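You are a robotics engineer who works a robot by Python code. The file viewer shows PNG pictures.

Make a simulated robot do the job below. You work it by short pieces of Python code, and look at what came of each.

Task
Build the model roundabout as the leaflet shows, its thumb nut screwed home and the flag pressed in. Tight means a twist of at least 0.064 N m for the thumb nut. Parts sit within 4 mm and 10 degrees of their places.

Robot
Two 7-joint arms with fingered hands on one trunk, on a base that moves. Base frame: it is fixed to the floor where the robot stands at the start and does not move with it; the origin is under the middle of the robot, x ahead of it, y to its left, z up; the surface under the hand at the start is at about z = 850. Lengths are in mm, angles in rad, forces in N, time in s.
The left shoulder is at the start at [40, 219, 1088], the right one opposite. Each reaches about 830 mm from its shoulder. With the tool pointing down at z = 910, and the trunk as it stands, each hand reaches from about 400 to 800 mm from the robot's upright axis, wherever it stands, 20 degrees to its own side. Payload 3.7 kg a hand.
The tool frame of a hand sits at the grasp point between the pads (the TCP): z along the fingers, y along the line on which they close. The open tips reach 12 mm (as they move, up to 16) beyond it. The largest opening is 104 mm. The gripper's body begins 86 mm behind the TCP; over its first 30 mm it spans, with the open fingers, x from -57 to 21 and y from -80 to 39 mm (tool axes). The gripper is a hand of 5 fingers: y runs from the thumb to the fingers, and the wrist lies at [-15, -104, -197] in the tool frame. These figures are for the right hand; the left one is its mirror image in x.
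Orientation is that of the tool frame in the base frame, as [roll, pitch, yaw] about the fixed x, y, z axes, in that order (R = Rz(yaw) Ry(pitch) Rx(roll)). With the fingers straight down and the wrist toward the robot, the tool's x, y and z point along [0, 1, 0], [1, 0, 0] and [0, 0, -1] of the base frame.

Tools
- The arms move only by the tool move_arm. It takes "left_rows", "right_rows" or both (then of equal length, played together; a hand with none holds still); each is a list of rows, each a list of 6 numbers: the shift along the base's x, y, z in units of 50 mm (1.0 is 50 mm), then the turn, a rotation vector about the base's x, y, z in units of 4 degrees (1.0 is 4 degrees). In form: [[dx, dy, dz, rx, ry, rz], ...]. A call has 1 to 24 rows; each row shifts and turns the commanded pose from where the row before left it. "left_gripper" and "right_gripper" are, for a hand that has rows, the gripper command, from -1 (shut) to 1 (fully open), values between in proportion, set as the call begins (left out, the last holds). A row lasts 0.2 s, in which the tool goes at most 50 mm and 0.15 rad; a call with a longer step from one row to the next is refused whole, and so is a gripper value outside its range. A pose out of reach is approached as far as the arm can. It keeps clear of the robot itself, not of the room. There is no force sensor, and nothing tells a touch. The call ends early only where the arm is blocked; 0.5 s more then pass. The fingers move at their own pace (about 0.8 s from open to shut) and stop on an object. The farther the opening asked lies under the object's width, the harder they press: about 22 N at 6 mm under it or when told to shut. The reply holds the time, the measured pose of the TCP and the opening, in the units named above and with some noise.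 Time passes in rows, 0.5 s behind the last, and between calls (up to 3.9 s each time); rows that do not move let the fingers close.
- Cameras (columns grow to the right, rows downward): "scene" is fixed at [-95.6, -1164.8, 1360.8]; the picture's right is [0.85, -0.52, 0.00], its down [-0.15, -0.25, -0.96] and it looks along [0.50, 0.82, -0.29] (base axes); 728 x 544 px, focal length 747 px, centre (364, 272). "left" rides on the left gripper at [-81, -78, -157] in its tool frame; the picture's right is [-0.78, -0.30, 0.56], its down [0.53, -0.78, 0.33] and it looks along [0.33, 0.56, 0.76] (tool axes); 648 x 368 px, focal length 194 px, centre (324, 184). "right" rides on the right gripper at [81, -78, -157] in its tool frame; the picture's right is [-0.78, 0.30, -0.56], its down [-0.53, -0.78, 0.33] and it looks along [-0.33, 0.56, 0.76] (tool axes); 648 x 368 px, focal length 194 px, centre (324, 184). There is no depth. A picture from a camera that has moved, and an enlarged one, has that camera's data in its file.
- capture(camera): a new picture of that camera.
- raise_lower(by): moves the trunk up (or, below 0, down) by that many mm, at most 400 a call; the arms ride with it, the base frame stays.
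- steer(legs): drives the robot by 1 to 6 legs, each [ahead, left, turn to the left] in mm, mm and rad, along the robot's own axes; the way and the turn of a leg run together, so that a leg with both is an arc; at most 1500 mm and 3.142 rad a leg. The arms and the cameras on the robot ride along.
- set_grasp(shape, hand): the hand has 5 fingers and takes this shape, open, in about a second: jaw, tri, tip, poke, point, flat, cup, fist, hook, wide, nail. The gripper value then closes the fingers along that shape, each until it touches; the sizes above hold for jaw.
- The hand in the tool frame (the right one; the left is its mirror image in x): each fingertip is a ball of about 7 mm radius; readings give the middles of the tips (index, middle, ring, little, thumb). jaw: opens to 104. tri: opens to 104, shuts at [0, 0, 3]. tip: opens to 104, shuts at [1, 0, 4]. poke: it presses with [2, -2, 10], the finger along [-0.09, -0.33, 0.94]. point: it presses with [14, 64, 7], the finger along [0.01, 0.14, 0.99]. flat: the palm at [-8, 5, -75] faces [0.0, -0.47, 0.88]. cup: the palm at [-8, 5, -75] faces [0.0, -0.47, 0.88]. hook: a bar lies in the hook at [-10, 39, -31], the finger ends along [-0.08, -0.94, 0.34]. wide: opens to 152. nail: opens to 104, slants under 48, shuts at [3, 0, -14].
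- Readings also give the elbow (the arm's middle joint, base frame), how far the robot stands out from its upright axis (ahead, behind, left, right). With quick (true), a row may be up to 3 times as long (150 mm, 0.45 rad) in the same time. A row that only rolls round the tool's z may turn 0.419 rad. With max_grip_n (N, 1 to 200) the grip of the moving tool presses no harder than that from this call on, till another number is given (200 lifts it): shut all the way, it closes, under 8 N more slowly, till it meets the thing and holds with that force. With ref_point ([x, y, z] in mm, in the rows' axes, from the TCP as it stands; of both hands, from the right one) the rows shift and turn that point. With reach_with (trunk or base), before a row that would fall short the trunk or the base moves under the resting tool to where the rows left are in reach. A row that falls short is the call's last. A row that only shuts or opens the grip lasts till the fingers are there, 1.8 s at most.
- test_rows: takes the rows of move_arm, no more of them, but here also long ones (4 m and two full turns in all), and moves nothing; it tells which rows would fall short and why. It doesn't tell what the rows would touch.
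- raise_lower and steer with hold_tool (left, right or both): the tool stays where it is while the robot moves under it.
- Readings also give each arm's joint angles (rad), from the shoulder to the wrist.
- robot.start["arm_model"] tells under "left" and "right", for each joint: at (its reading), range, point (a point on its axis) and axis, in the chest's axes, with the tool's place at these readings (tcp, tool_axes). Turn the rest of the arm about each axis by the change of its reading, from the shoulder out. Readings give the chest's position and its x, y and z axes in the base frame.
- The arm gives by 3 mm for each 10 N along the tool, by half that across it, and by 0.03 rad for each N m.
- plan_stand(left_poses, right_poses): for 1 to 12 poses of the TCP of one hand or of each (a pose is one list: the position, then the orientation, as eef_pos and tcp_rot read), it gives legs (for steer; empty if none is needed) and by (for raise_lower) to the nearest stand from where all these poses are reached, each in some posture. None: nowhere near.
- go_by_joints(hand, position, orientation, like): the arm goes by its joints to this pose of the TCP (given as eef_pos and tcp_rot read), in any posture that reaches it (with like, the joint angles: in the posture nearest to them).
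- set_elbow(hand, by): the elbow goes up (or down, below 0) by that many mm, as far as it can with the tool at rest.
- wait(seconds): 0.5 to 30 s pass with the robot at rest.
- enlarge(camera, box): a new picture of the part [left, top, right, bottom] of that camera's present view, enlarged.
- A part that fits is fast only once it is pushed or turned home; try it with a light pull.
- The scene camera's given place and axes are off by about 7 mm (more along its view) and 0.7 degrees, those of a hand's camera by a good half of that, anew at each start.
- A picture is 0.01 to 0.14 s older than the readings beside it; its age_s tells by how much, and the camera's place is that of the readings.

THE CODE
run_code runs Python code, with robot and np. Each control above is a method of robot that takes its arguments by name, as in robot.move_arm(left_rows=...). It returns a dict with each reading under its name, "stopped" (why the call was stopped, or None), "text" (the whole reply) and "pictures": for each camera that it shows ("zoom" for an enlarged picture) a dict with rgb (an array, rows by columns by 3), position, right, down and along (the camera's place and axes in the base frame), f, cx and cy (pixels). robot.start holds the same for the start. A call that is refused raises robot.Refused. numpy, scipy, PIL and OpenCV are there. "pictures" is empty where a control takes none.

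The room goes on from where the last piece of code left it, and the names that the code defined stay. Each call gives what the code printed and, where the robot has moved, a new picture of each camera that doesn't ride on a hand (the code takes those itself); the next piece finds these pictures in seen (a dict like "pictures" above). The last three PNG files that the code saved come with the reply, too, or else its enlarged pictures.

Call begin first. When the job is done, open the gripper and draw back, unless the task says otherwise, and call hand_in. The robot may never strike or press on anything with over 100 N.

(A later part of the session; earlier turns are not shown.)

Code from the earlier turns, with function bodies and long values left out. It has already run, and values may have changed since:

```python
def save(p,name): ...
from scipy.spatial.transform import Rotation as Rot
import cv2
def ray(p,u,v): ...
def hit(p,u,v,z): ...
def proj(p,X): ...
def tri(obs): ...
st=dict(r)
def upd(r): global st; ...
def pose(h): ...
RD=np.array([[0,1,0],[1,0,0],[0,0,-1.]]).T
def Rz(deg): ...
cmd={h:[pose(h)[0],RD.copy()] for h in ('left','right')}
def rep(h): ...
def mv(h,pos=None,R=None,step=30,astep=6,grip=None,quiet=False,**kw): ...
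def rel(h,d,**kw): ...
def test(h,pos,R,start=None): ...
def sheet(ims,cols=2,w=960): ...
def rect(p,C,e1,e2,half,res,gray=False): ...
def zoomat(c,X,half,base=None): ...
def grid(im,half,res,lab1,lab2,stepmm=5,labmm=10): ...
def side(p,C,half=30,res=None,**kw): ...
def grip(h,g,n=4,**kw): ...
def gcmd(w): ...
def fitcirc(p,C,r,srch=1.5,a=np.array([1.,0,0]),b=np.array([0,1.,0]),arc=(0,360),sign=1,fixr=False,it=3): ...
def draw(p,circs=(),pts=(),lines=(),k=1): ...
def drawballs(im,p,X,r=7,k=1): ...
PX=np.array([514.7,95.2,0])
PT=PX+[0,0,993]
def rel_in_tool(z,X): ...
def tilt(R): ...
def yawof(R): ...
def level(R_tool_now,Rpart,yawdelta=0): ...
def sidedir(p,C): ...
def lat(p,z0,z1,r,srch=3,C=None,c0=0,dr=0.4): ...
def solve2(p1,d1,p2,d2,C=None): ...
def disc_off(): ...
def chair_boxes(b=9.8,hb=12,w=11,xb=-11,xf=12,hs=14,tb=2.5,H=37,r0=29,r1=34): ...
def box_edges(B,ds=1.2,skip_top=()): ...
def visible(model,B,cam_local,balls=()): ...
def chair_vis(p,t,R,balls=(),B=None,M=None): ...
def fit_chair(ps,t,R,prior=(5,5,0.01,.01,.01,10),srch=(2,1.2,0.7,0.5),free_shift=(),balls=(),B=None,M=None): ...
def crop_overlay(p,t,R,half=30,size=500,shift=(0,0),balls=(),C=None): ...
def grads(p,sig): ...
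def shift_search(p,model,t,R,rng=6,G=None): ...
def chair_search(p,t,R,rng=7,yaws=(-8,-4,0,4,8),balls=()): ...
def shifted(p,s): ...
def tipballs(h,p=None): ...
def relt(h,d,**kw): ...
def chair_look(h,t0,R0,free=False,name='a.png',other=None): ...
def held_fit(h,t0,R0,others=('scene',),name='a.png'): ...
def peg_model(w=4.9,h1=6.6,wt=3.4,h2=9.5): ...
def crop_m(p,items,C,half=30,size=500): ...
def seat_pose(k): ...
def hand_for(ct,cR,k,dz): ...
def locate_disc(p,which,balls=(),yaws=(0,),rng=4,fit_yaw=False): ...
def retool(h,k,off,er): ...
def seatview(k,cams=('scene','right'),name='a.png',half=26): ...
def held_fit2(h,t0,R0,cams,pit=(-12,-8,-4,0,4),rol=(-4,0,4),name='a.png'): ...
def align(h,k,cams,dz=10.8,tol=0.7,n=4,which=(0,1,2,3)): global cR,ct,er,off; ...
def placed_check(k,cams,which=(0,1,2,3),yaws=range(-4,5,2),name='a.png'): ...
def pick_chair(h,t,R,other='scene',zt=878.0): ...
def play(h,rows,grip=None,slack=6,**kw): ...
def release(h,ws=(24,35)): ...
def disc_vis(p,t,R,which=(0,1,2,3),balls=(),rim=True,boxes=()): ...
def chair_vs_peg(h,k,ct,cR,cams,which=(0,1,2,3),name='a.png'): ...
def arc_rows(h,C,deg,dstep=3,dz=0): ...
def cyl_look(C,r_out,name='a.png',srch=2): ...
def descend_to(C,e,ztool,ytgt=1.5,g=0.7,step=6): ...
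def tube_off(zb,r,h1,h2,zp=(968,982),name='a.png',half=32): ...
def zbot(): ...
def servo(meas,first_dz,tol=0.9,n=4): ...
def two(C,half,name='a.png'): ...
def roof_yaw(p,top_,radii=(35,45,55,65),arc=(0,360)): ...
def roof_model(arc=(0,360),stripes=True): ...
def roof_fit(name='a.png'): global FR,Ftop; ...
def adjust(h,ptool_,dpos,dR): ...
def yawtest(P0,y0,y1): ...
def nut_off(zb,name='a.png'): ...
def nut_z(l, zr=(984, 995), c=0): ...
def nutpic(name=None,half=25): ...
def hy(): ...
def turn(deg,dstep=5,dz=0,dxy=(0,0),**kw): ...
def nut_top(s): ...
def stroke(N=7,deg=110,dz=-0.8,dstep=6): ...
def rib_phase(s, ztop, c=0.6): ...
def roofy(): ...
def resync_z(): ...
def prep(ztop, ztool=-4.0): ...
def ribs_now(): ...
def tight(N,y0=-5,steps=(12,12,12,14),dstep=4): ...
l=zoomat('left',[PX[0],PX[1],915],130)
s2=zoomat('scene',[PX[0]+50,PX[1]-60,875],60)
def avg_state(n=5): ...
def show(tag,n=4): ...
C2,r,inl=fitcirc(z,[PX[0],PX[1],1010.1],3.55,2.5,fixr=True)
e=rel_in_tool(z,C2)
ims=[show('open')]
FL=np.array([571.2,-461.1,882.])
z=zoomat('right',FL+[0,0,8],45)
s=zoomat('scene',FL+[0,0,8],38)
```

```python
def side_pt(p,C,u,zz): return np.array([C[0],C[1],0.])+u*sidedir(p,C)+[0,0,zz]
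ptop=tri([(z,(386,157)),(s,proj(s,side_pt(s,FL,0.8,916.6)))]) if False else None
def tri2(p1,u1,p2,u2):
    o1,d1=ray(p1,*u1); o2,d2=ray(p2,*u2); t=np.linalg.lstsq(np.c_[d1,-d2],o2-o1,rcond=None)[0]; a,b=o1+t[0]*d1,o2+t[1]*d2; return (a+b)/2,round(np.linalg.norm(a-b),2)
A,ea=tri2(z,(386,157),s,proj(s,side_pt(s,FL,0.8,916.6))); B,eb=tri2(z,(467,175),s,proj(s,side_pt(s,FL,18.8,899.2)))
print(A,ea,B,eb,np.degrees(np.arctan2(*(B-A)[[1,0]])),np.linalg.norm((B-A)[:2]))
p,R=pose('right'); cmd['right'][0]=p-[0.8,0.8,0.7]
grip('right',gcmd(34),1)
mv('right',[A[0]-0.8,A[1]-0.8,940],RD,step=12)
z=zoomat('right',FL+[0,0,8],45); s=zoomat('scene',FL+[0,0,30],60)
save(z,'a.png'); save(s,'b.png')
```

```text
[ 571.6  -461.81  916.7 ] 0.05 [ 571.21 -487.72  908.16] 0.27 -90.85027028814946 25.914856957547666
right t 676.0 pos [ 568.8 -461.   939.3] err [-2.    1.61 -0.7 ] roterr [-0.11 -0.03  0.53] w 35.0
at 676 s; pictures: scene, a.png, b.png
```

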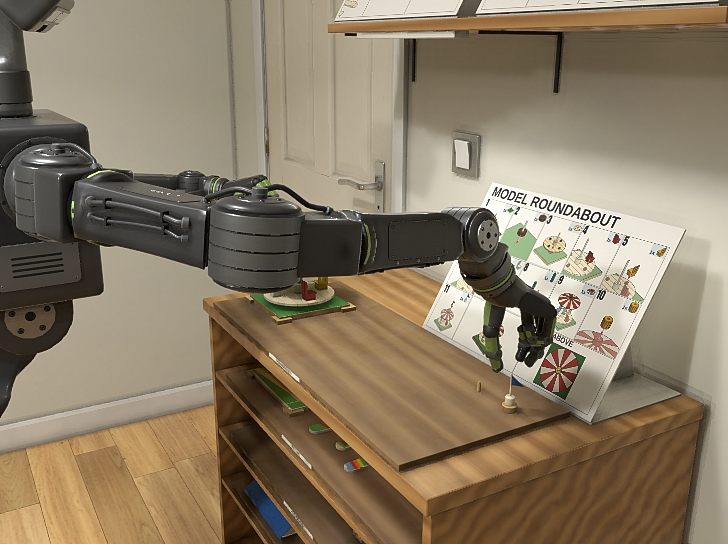

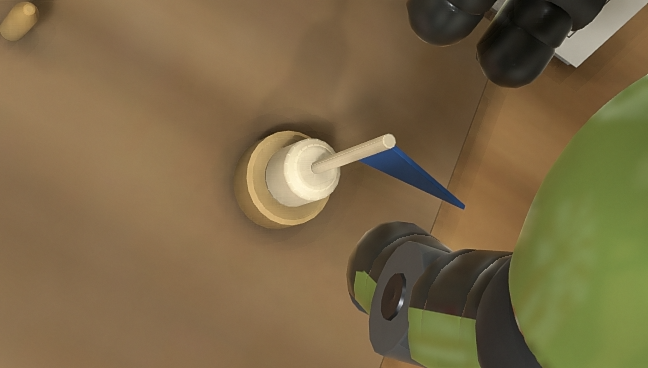

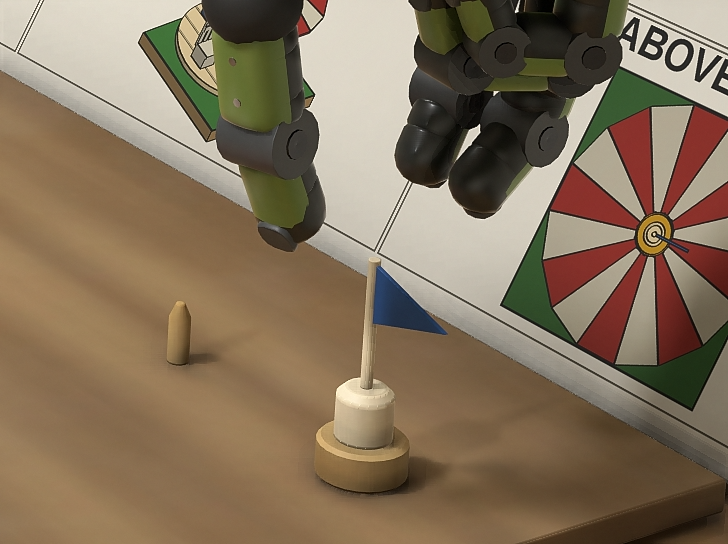

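```python
FL=np.array([571.6,-461.8,883.5])
def knob_look(name='a.png'):
    z=zoomat('right',FL+[0,0,8],40); s=zoomat('scene',FL+[0,0,22],50)
    return z,s
e=rel_in_tool(z,hit(z,388.5,140,916.7)); print(e, rel_in_tool(z,hit(z,317,168,883.5)),st['right_joint angles'])
print(test('right',[FL[0],FL[1],883],Rz(7)@RD)[:120])
d=cmd['right'][1]@np.array([e[0],e[1],0])*0.8
mv('right',cmd['right'][0]+[d[0],d[1],-18],Rz(7)@RD,step=6,astep=2)
rel('right',[0,0,-20],step=5)
z,s=knob_look(); save({'rgb':drawballs(draw(z,[(FL,4.5),(FL-[0,0,13.3],7),(FL+[0,0,33.2],1.5)],k=2),z,[b[0] for b in tipballs('right',z)],k=2)},'a.png'); save(s,'b.png'); print(st['right_joint angles'])
```

```text
[ 1.36  2.76 23.7 ] [ 1.05  2.65 56.9 ] [1.489, 1.203, -1.604, 1.377, -1.719, 0.82, -2.915]
right hand would fall short: row 1 (row 1: joint 7 at its end (1 is at the shoulder); short by 27.0 mm and 0.07 rad; ano
!! ['time: 677.2', 'right hand out of reach, approached as far as the arm can: row 3 (row 3: joint 7 at its end (1 is at the shoulder); short by 4.0 mm and 0.035 rad)', "right joints allow a turn about the tool's z of: [2.269, 0.0]"] [1.627, 1.178, -1.847, 1.344, -1.583, 0.714, -3.011]
right t 677.2 pos [ 569.  -459.8  930.1] err [-4.    1.72  8.1 ] roterr [-0.17  0.02 -3.15] w 35.0
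Traceback (most recent call last):
  File "code122", line 8, in <module>
    mv('right',cmd['right'][0]+[d[0],d[1],-18],Rz(7)@RD,step=6,astep=2)
    ~~^^^^^^^^^^^^^^^^^^^^^^^^^^^^^^^^^^^^^^^^^^^^^^^^^^^^^^^^^^^^^^^^^
  File "code7", line 37, in mv
    r=play(h,rows,grip,**kw)
  File "code71", line 13, in play
    raise RuntimeError('move fell short')
RuntimeError: move fell short
at 677 s; pictures: scene
```

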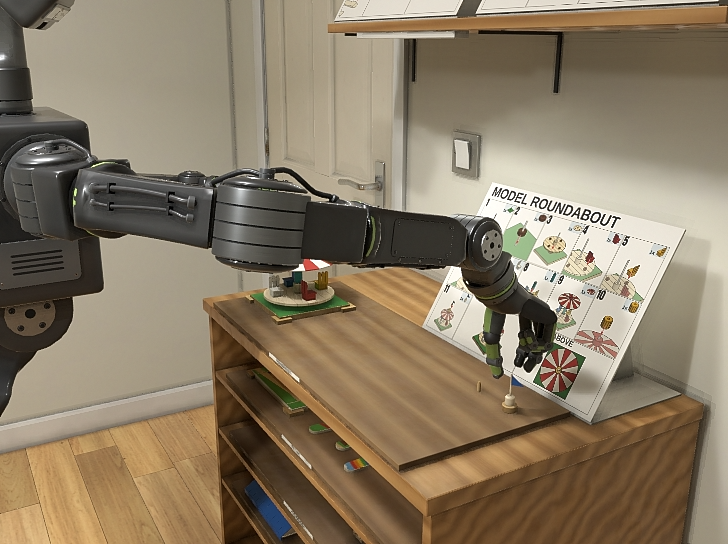

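```python
p,R=pose('right'); cmd['right'][0]=p-[0.5,0.8,0.5]; cmd['right'][1]=R.copy()
mv('right',[p[0],p[1],965],Rz(-20)@RD,step=12,slack=10)
mv('right',None,Rz(-44)@RD,slack=10)
p,R=pose('right'); s=zoomat('scene',p+[0,0,25],60)
Cc=p+R@[-26,10,-25]
im=grid(rect(s,Cc,R[:,1],R[:,2],50,0.12),50,0.12,(10,1),(-25,1)); save({'rgb':im},'a.png')
```

```text
right t 678.5 pos [ 570.4 -458.   966. ] err [1.4 1.8 1. ] roterr [-0.14 -0.23 -0.04] w 35.0
right t 679.7 pos [ 570.4 -459.   966. ] err [1.4 0.8 1. ] roterr [-0.19  0.05 -0.22] w 35.0
at 680 s; pictures: scene, a.png
```

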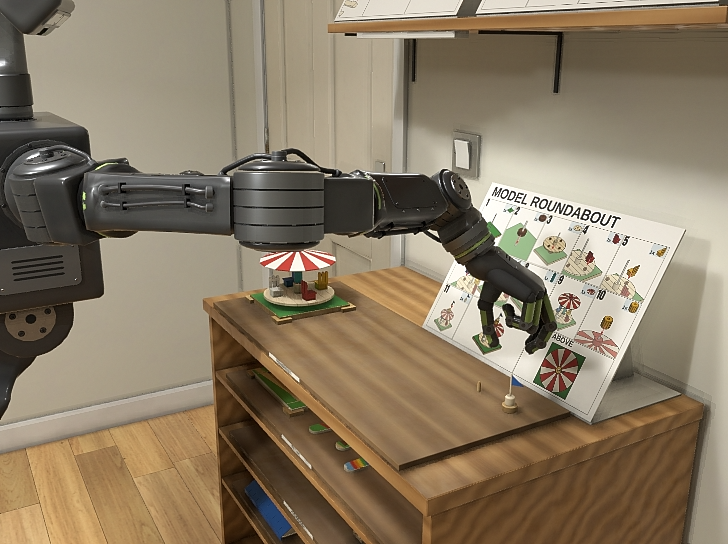

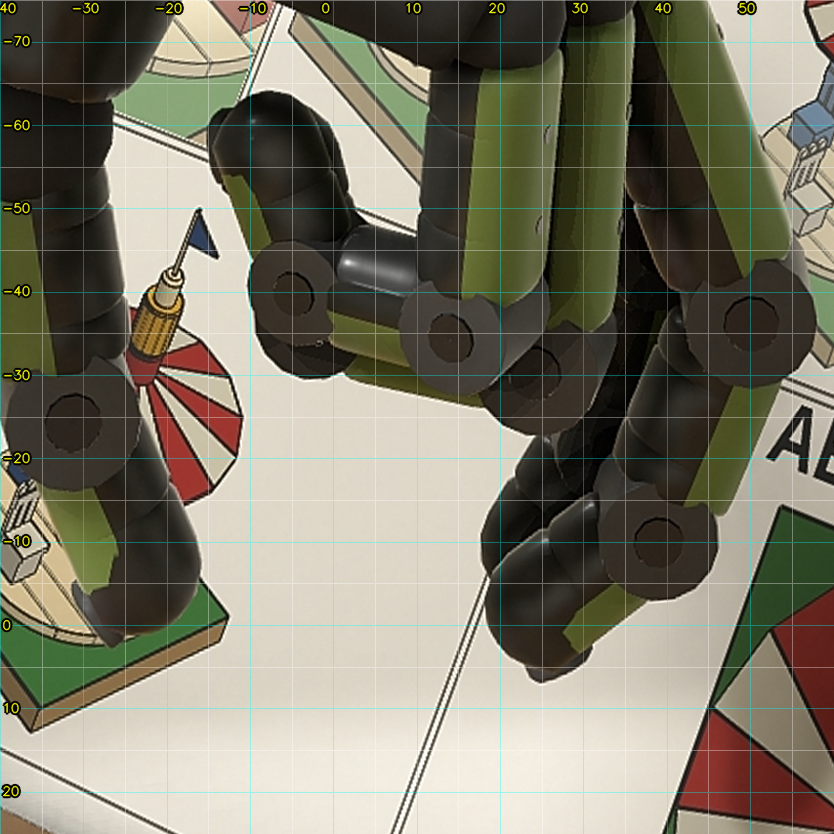

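```python
RF=Rz(-8)@RD
print(test('right',[FL[0],FL[1],883],RF)[:120])
mv('right',[FL[0]-0.5,FL[1]-1.2,945],RF,step=10)
grip('right',gcmd(28),1)
def flag_look(name='a.png'):
    z=zoomat('right',FL+[0,0,8],40)
    C1,r,inl=fitcirc(z,FL+[0,0,33.2],1.5,3.0,fixr=True,sign=-1)
    C2,r,inl2=fitcirc(z,np.r_[C1[:2],869.3],11,1.5,fixr=True,sign=0)
    e=rel_in_tool(z,C1); print('pole top',C1,round(inl,2),'in tool',e,'holder',C2,round(inl2,2),rel_in_tool(z,C2))
    save({'rgb':drawballs(draw(z,[(C1-[0,0,33.2],4.5),(C1-[0,0,46.5],7),(C1,1.5),(C2,11)],k=2),z,[b[0] for b in tipballs('right',z)],k=2)},name); return e
e=flag_look('a.png')
d=cmd['right'][1]@np.array([e[0],e[1],0])*0.7
if np.linalg.norm(d)<4:
    rel('right',[d[0],d[1],-40],step=6); e=flag_look('b.png'); save(zoomat('scene',FL+[0,0,22],50),'c.png'); print(st['right_joint angles'])
```

```text
every row is in reach
right fingertips at the last pose, as now bent (base frame): [[598.0, -455.0, 880.0], [595.0, -473
right t 681.2 pos [ 574.1 -461.6  945.9] err [3.  1.4 0.9] roterr [-0.35 -0.04  0.16] w 35.0
pole top [ 571.   -462.28  916.7 ] 0.84 in tool [ 0.96 -1.36 31.85] holder [ 571.17 -462.44  869.3 ] 0.8 [ 1.07 -1.13 79.25]
right t 684.3 pos [ 573.5 -461.8  904.7] err [ 3.25  0.4  -0.3 ] roterr [-0.32  0.2  -0.07] w 28.3
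pole top [ 570.39 -460.5   916.7 ] 0.73 in tool [  0.67  -2.28 -11.66] holder [ 570.7  -461.04  869.3 ] 0.64 [ 0.47 -1.81 35.74]
[1.552, 1.161, -1.801, 1.384, -1.857, 0.738, -2.606]
at 684 s; pictures: scene, a.png, b.png, c.png
```

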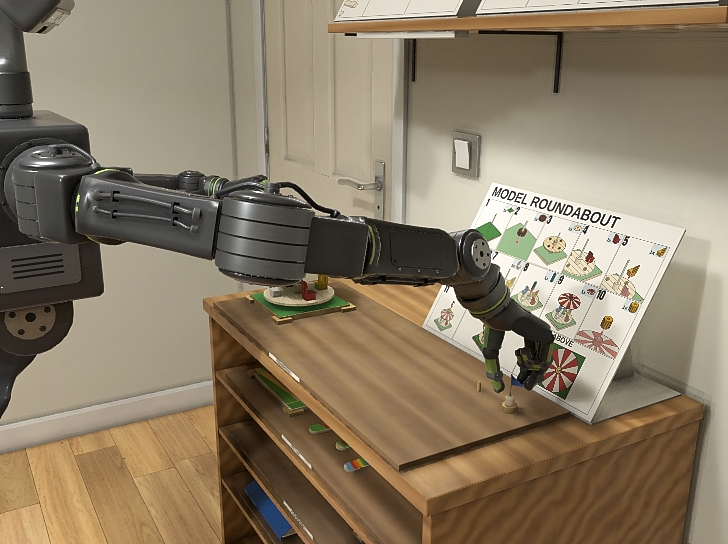

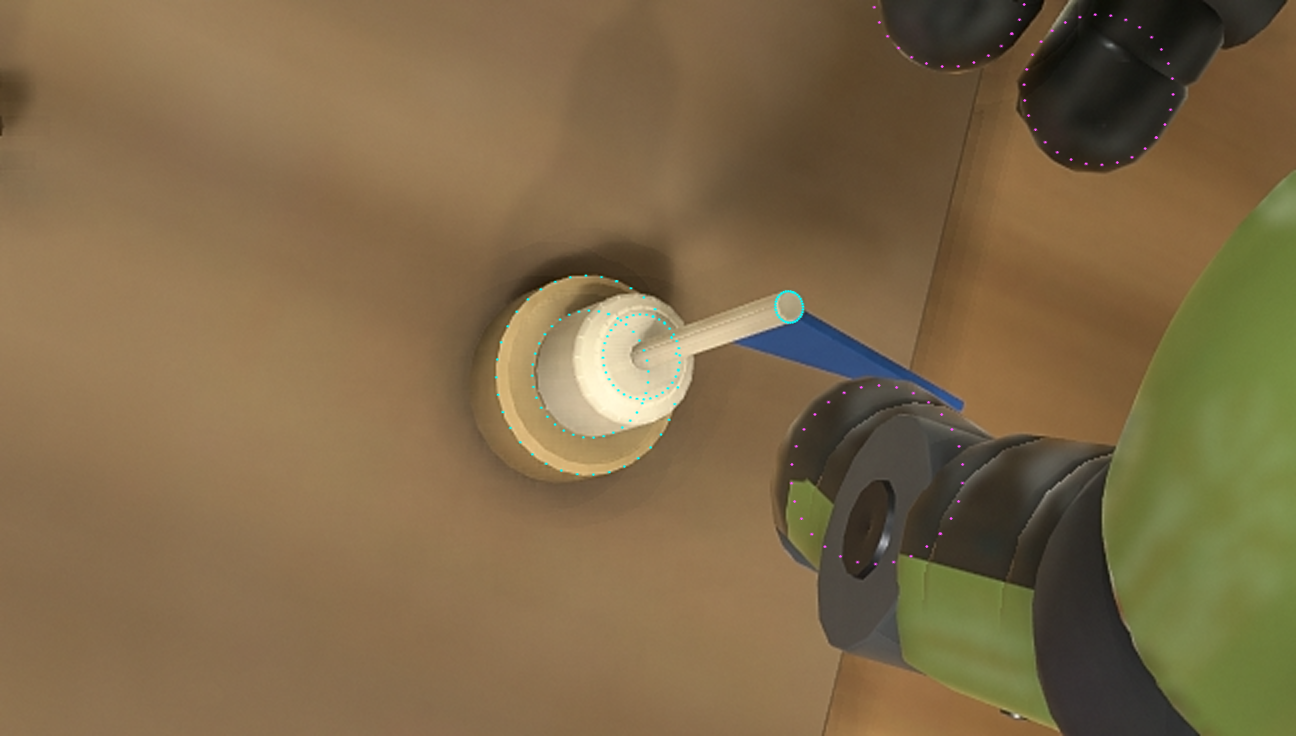

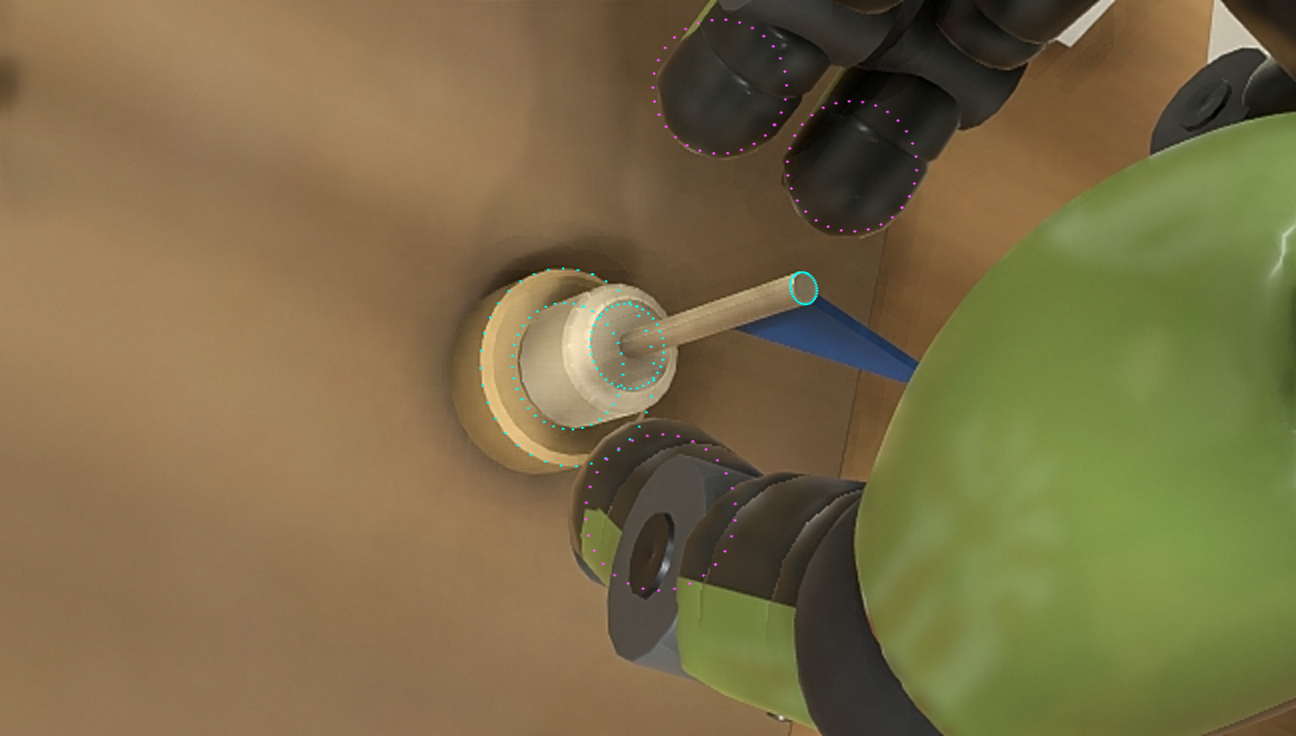

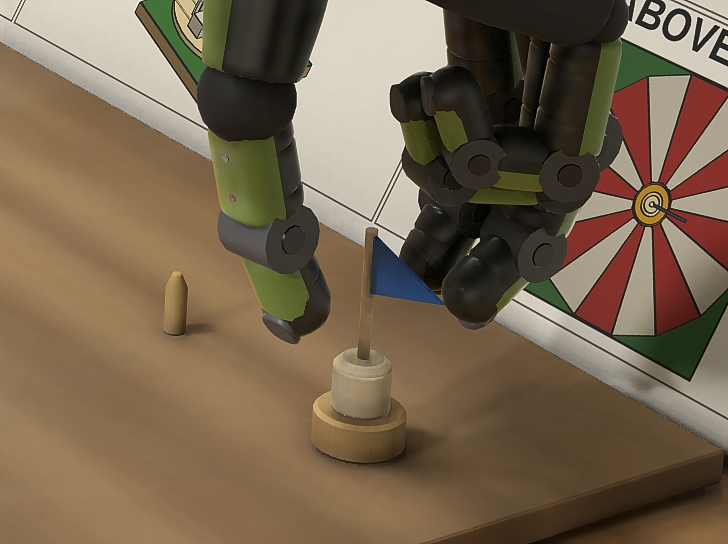

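```python
d=cmd['right'][1]@np.array([e[0]*0.7,(e[1]-1)*0.9,0]); rel('right',[d[0],d[1],-14],step=4); e=flag_look('a.png')
d=cmd['right'][1]@np.array([e[0]*0.6,(e[1]-1)*0.6,0]); rel('right',[d[0],d[1],-(e[2]+34.3)],step=3); e=flag_look('b.png')
s=zoomat('scene',FL+[0,0,12],40); save({'rgb':side(s,FL+[0,0,8],36,res=0.08)},'c.png'); print(st['right_fingertips'])
```

```text
right t 685.6 pos [ 569.  -458.9  892. ] err [1.61 2.42 1.  ] roterr [-0.32  0.2  -0.07] w 28.3
pole top [ 572.31 -461.08  916.7 ] 0.81 in tool [ -0.27   1.88 -24.81] holder [ 572.58 -461.55  869.3 ] 0.74 [-0.41  2.28 22.59]
right t 686.6 pos [ 569.8 -460.5  882.1] err [1.9  1.06 0.59] roterr [-0.34  0.08 -0.12] w 28.3
pole top [ 570.89 -460.1   916.7 ] 0.77 in tool [  0.04   1.59 -33.71] holder [ 571.31 -460.7   869.3 ] 0.72 [-0.28  2.14 13.69]
[[9.4, 20.4, 3.7], [-8.6, 21.1, 3.9], [-25.6, -6.9, -55.0], [-36.6, -8.3, -62.4], [-0.1, -22.5, 2.7]]
at 687 s; pictures: scene, a.png, b.png, c.png
```

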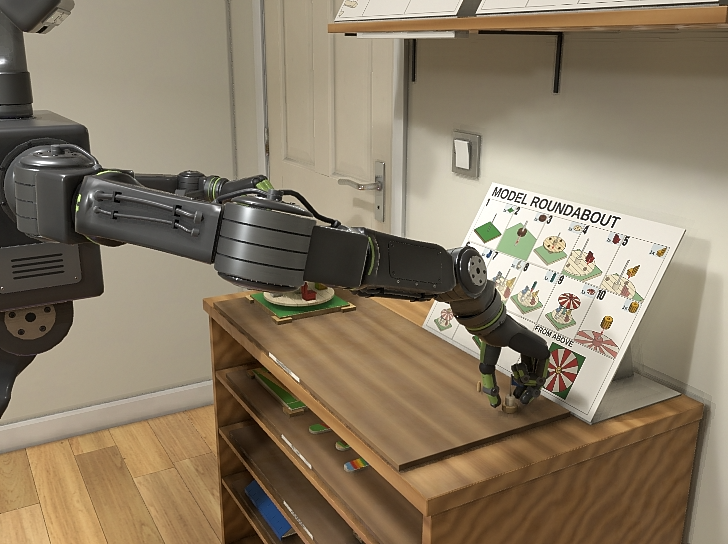

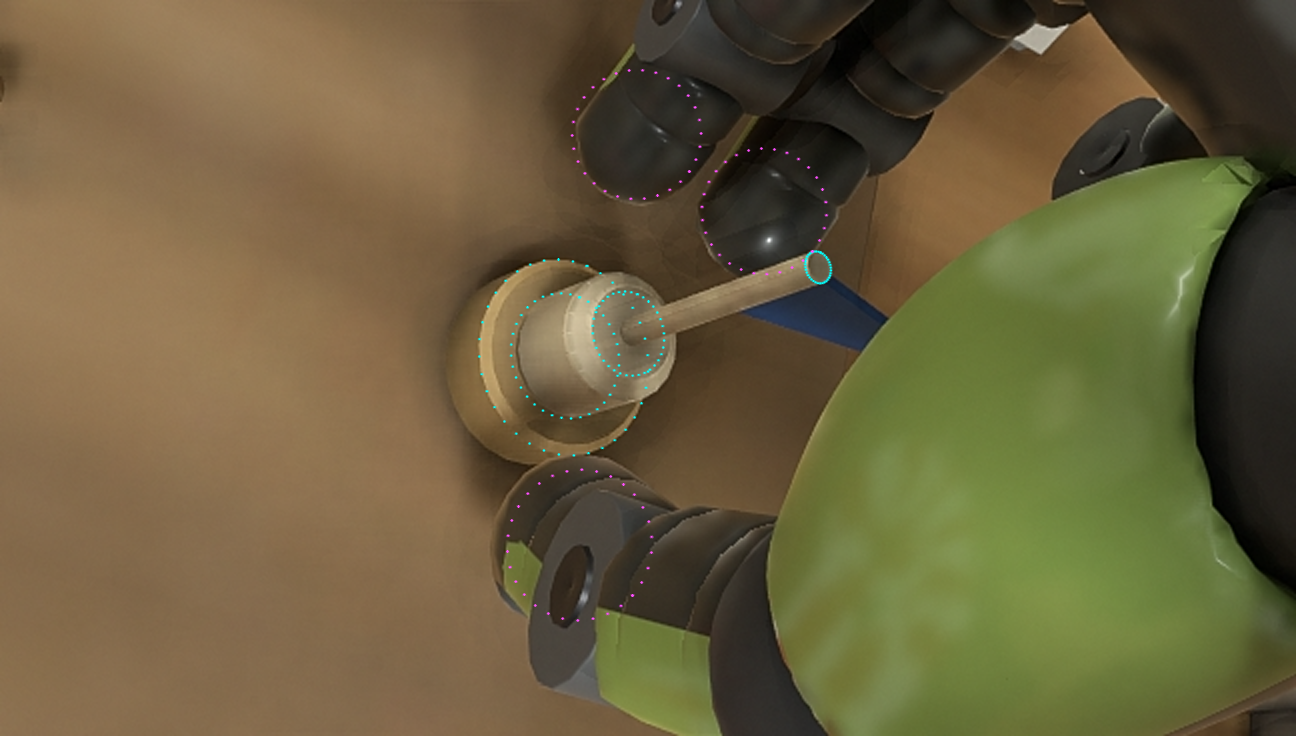

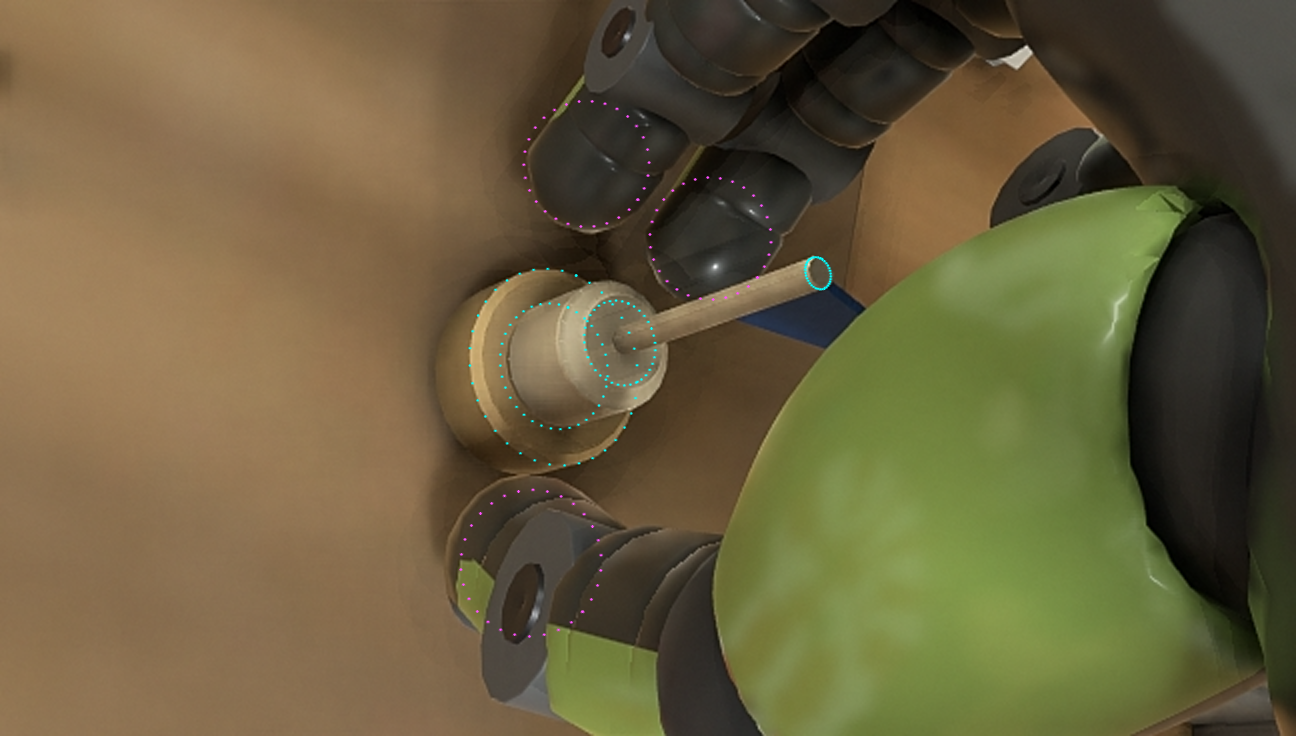

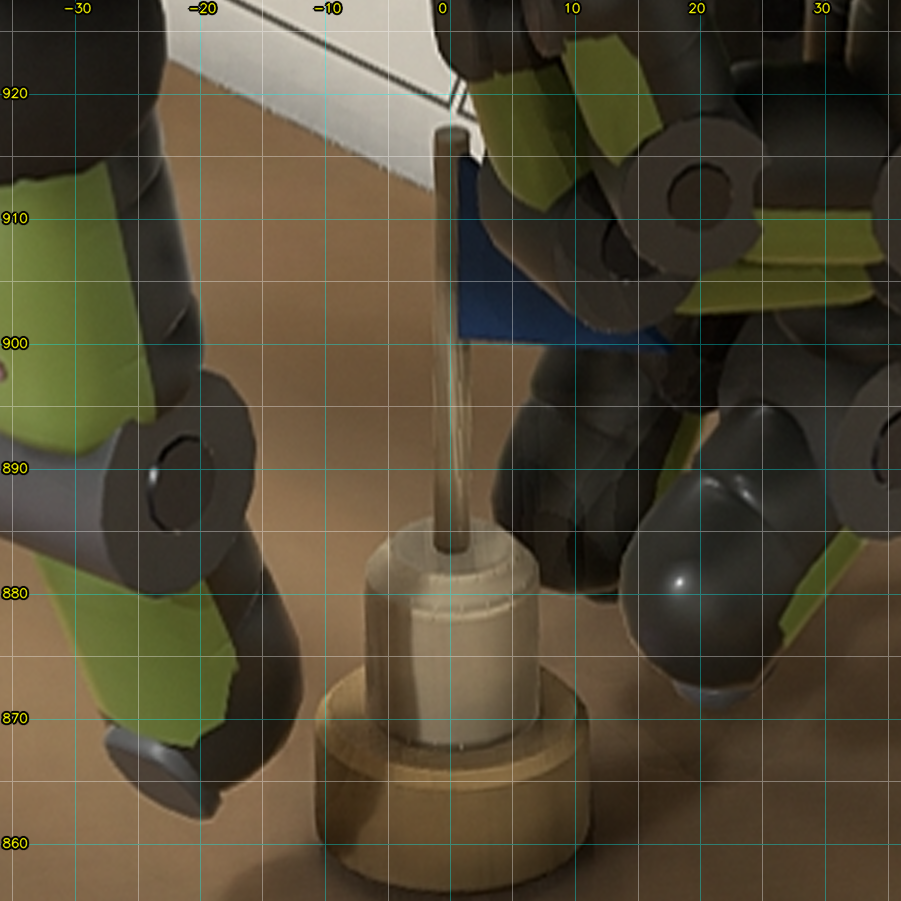

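```python
rel('right',[0,0,-0.8],step=1,quiet=True)
grip('right',gcmd(20),1)
grip('right',-1,6,max_grip_n=4); print(st['right_grip_width'],st['right_fingertips'])
e=flag_look('a.png')
s=zoomat('scene',FL+[0,0,12],40); save({'rgb':side(s,FL+[0,0,8],36,res=0.08)},'b.png')
```

```text
6.9 [[7.6, 11.4, 3.9], [-8.4, 13.0, 4.1], [-24.7, -5.8, -62.2], [-37.1, -5.9, -67.3], [-0.2, -10.0, 3.1]]
pole top [ 571.08 -461.3   916.7 ] 0.39 in tool [ -0.38   1.   -34.79] holder [ 571.   -461.28  869.3 ] 0.42 [-0.09  1.02 12.61]
at 691 s; pictures: scene, a.png, b.png
```

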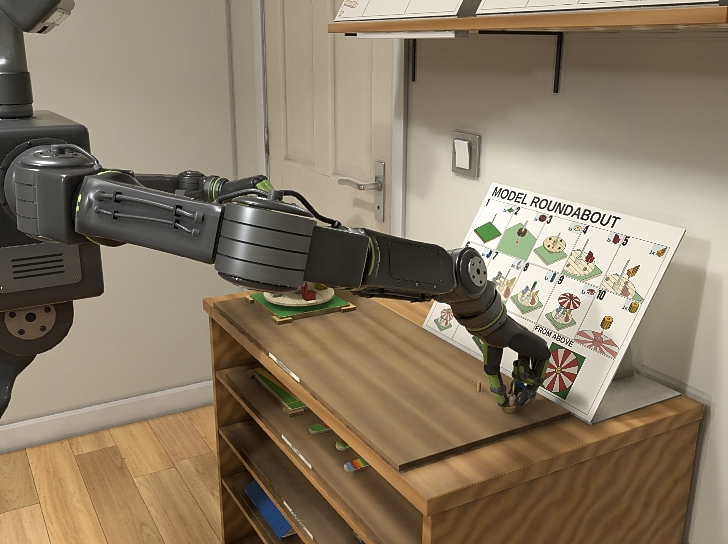

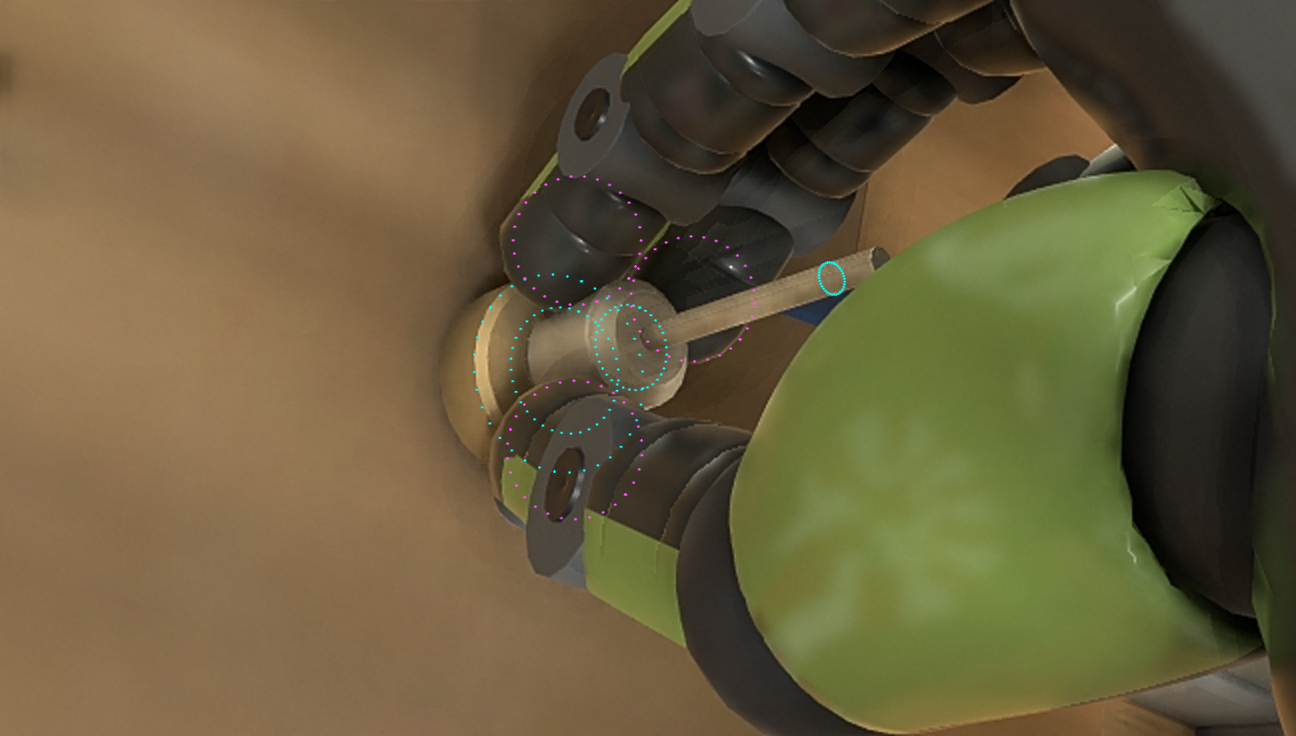

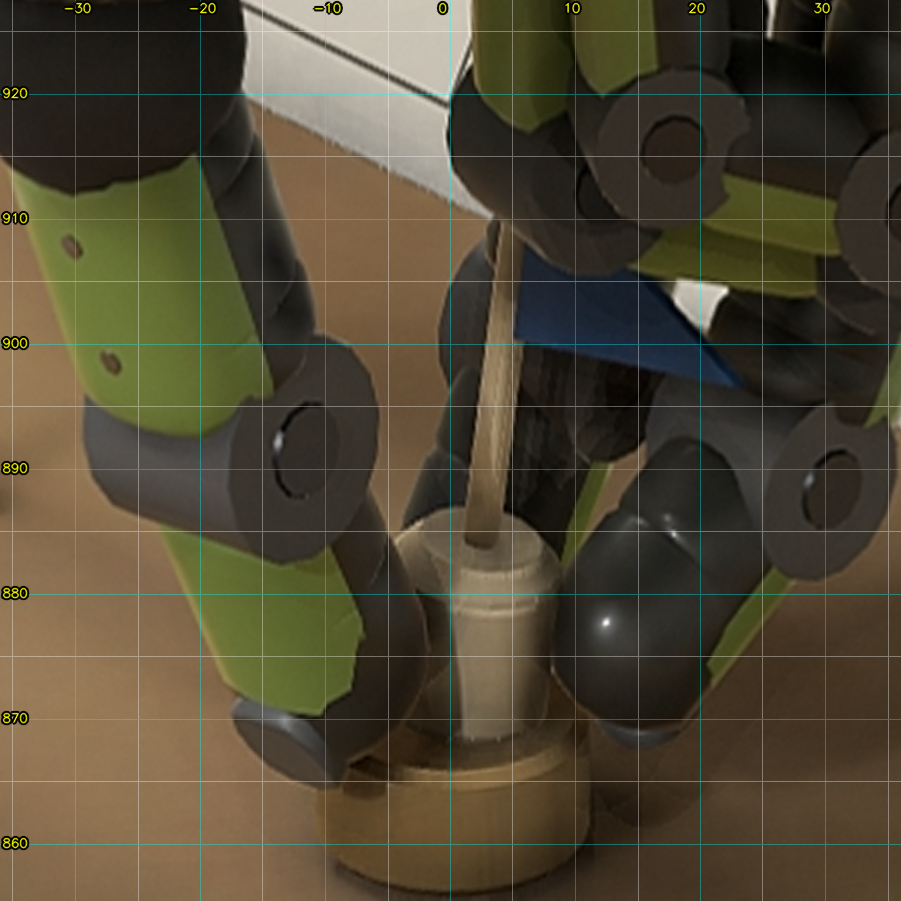

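```python
rel('right',[0,0,6],step=2); s1=zoomat('scene',FL+[0,0,12],40)
rel('right',[0,0,14],step=3); s=zoomat('scene',FL+[0,0,25],40); print(st['right_grip_width'],st['right_fingertips'])
save(sheet([side(s1,FL+[0,0,8],36,res=0.1),side(s,FL+[0,0,18],36,res=0.1)],2,720),'b.png')
z=zoomat('right',FL+[0,0,25],40); save({'rgb':drawballs(cv2.resize(np.asarray(z['rgb']),None,fx=2,fy=2,interpolation=cv2.INTER_CUBIC),z,[b[0] for b in tipballs('right',z)],k=2)},'a.png')
```

```text
right t 691.6 pos [ 569.8 -461.6  887.3] err [ 1.9  -0.04  0.59] roterr [-0.34  0.08 -0.12] w 6.9
right t 693.0 pos [ 570.4 -460.5  901.3] err [2.5  1.06 0.59] roterr [-0.34  0.08 -0.12] w 7.2
7.2 [[9.4, 9.7, 3.4], [-8.5, 12.6, 5.0], [-25.1, -6.0, -61.7], [-36.5, -7.4, -68.0], [1.1, -10.3, 3.1]]
at 693 s; pictures: scene, b.png, a.png
```

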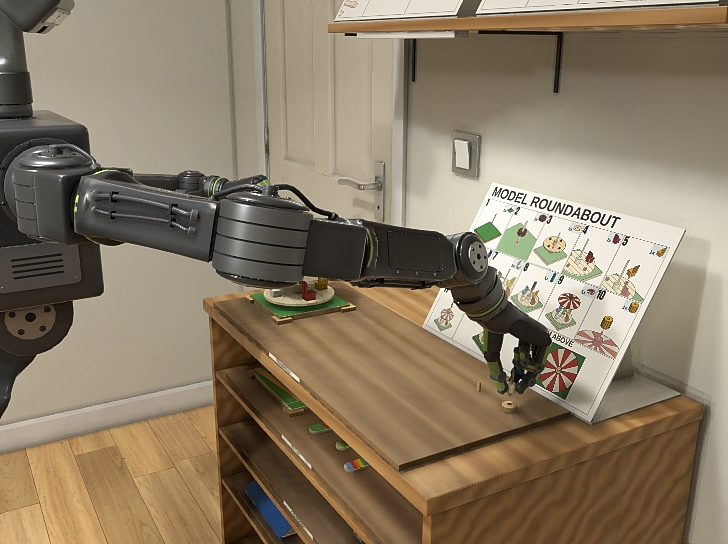

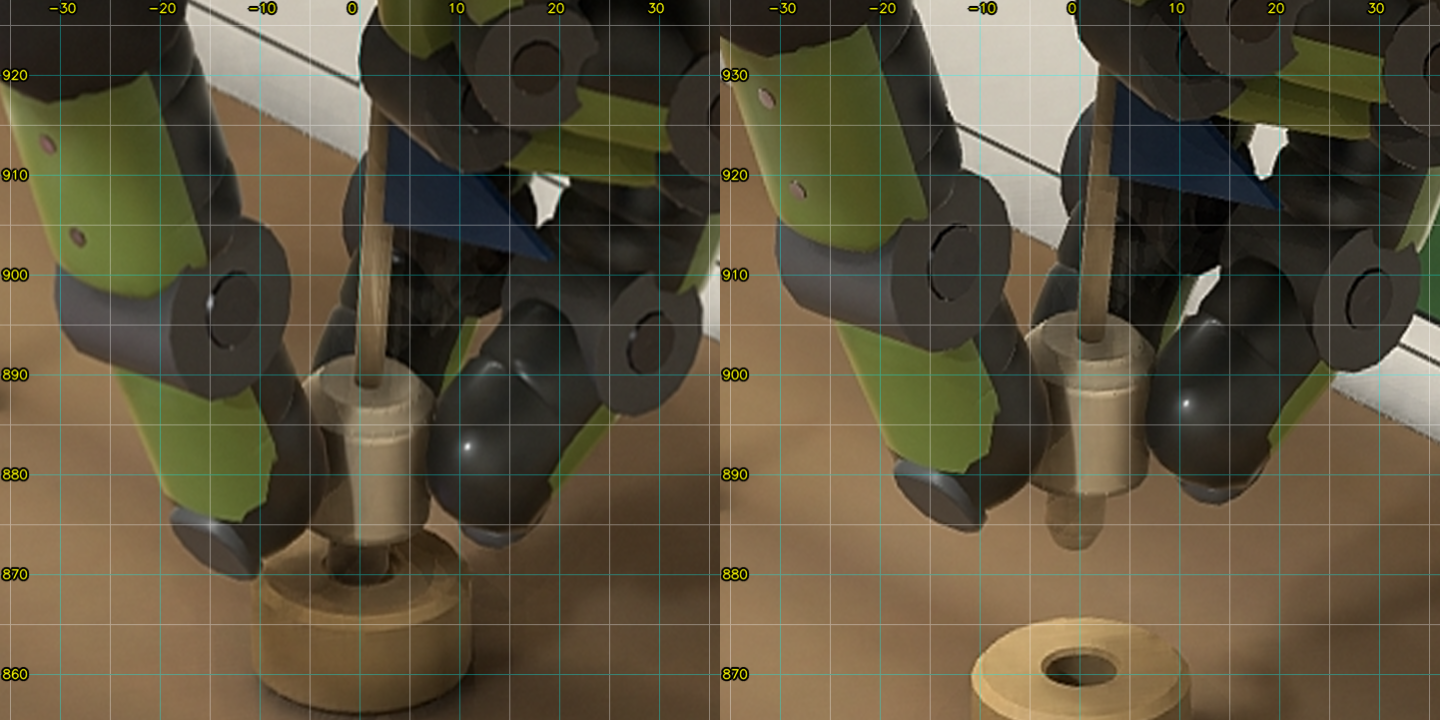

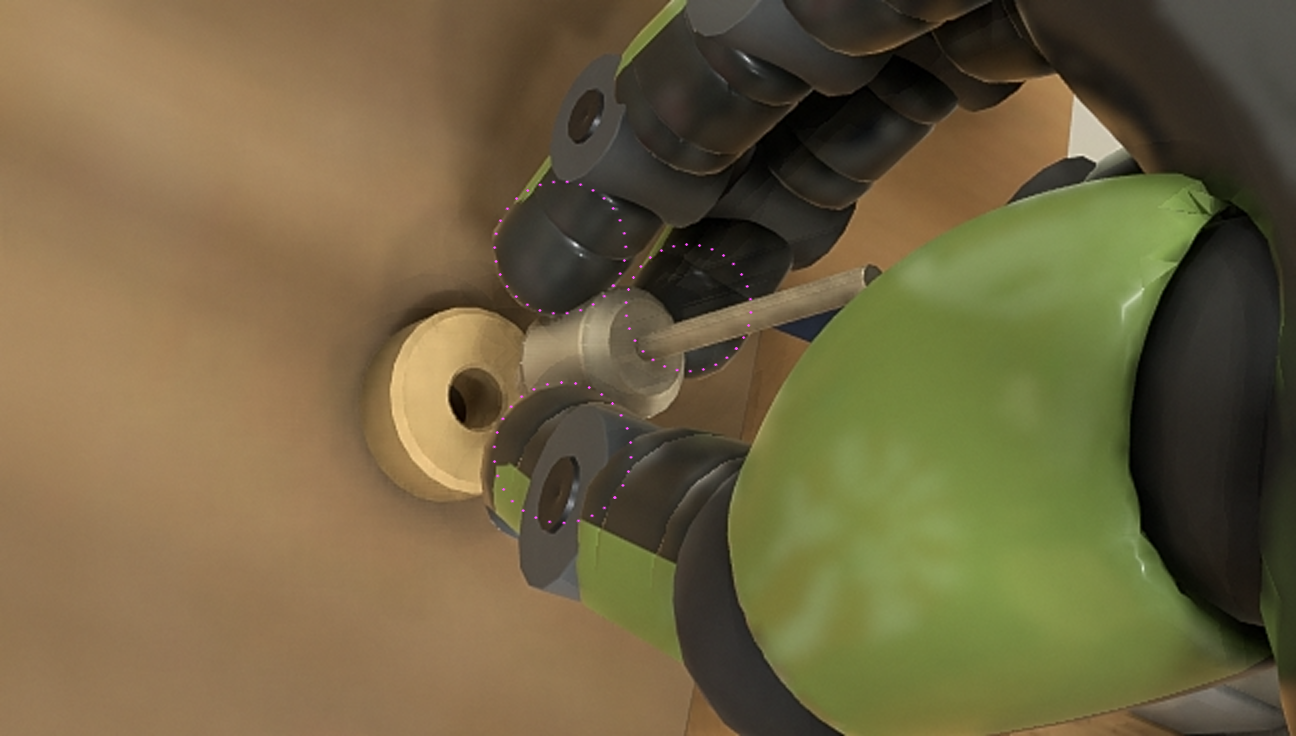

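```python
mv('right',[cmd['right'][0][0]-10,cmd['right'][0][1],1065],step=20,slack=8)
mv('right',[PX[0]-0.5,PX[1]-0.8,1065],step=30,slack=8)
p,R=pose('right'); cmd['right'][0][2]=p[2]-0.7
mv('right',[PX[0]-0.5,PX[1]-0.8,1044],step=6)
print(st['right_grip_width'],st['right_fingertips'],st['right_elbow'])
two(np.array([PX[0],PX[1],1040]),42,'a.png')
z=zoomat('right',np.array([PX[0],PX[1],1040]),45); save(z,'b.png')
```

```text
right t 695.2 pos [ 559.9 -458.6 1066.1] err [2.   2.96 1.1 ] roterr [-0.34  0.08 -0.12] w 7.2
right t 699.6 pos [ 516.1   95.4 1066.1] err [1.9 1.  1.1] roterr [-0.05  0.04 -0.12] w 6.0
right t 701.4 pos [ 515.2   97.  1045.1] err [1.  2.6 1.1] roterr [-0.07 -0.08 -0.12] w 6.4
6.4 [[9.4, 9.7, 3.4], [-8.5, 12.6, 5.0], [-25.1, -6.0, -61.7], [-36.5, -7.4, -68.0], [0.1, -11.9, 2.4]] [347.8, -193.2, 1257.9]
at 701 s; pictures: scene, a.png, b.png
```

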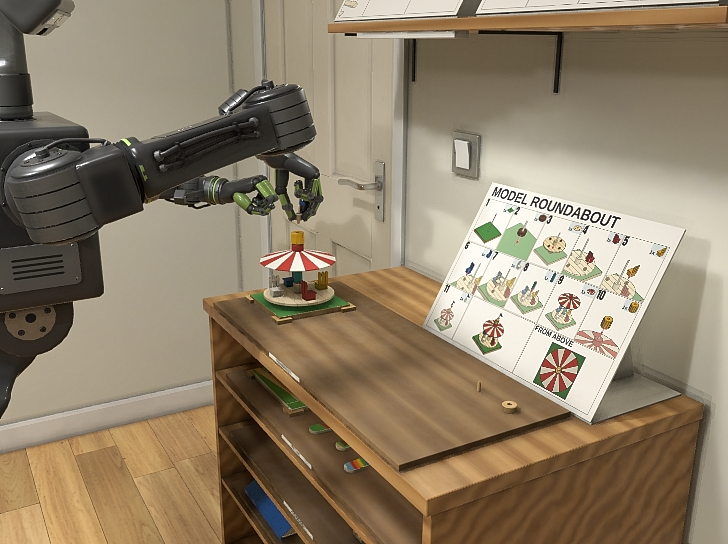

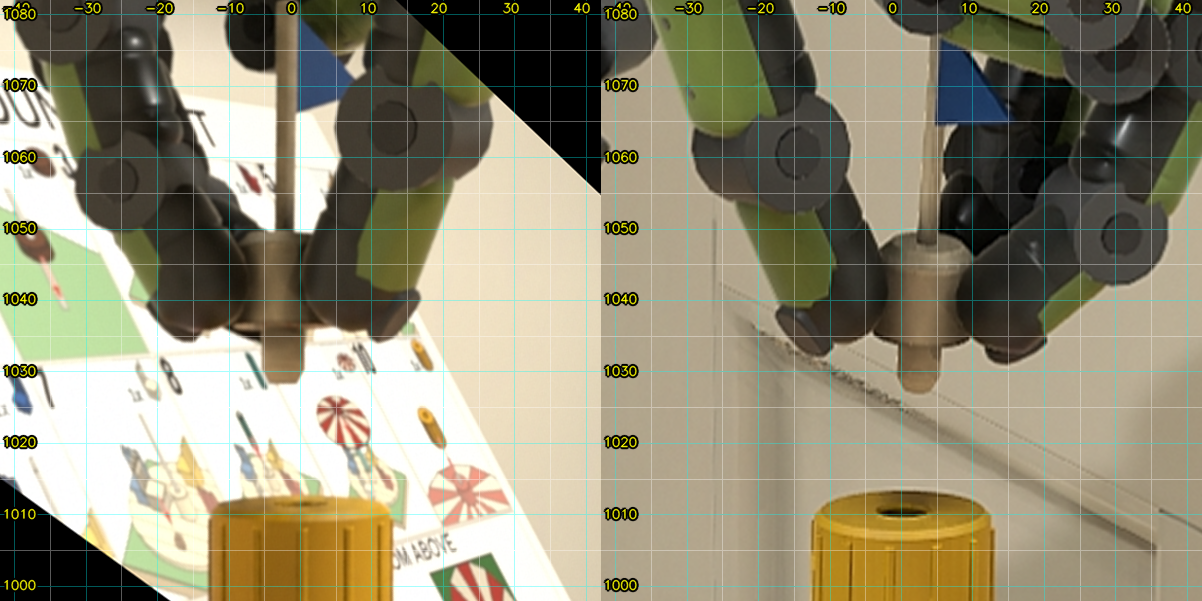

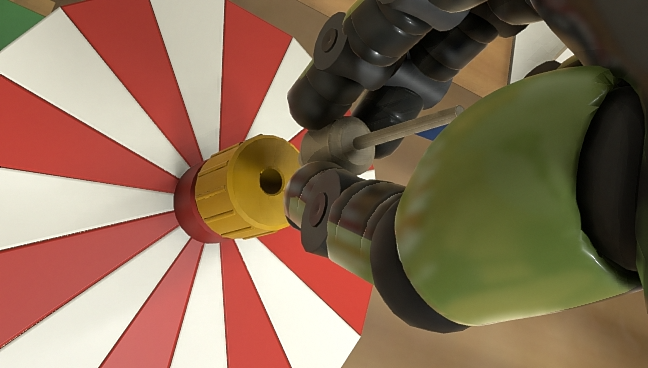

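```python
def flag_off(zt,name='a.png',c0=None,pin=True):
    # zt: height of the pin tip
    Cc=np.array([PX[0],PX[1],zt+12]); l=zoomat('left',Cc,48); s=zoomat('scene',Cc,42); o1=[];o2=[]
    for k,p in enumerate((l,s)):
        a=lat(p,997,1005,12.7,srch=3,dr=0.5); dzc=1.0 if p is l else 0
        b=lat(p,zt+2.5+dzc,zt+5.5+dzc,3.0,c0=a[0],srch=4.5,dr=0.2) if pin else a
        c=lat(p,zt+28+dzc,zt+36+dzc,1.5,c0=b[0],srch=4,dr=0.15)
        o1.append(b[0]-a[0]); o2.append(c[0]-a[0]); print('  ',p['cam'],'nut',np.array(a),'pin',np.array(b),'pole',np.array(c))
    e1=solve2(l,o1[0],s,o1[1]); e2=solve2(l,o2[0],s,o2[1]); sl=(e2-e1)/28; e0=e1-sl*4
    print('tip offset',e0,'lean deg',np.degrees(sl))
    save({'rgb':np.hstack([side(l,Cc,36),side(s,Cc,36)])},name); return e0,sl
zt=1027.3
e0,sl=flag_off(zt)
if np.linalg.norm(sl)<0.12 and np.linalg.norm(e0)<5:
    ax=np.array([sl[0],sl[1],1.]); ax/=np.linalg.norm(ax); dR=Rz(-2.5)@Rot.from_rotvec(np.cross(ax,[0,0,1.])).as_matrix()
    adjust('right',np.array([0,1.5,18.]),[-0.8*e0[0],-0.8*e0[1],-9],dR); rep('right'); zt-=9
    e0,sl=flag_off(zt,'b.png')
```

```text
left nut [-0. 13.] pin [-2.45  3.  ] pole [-2.1   1.35]
   scene nut [ 0.15 12.75] pin [2.5 3. ] pole [4.5 1.5]
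tip offset [2.53 0.48] lean deg [ 1.8  -5.64]
right t 702.7 pos [ 512.2  100.  1035.9] err [0.5  4.14 1.06] roterr [ 0.03  0.   -0.26] w 6.4
   left nut [-0.   12.95] pin [-1.05  2.95] pole [-1.1   1.35]
   scene nut [ 0.15 12.75] pin [0.25 2.95] pole [0.15 1.4 ]
tip offset [0.65 1.08] lean deg [-0.05  0.36]
at 703 s; pictures: scene, a.png, b.png
```

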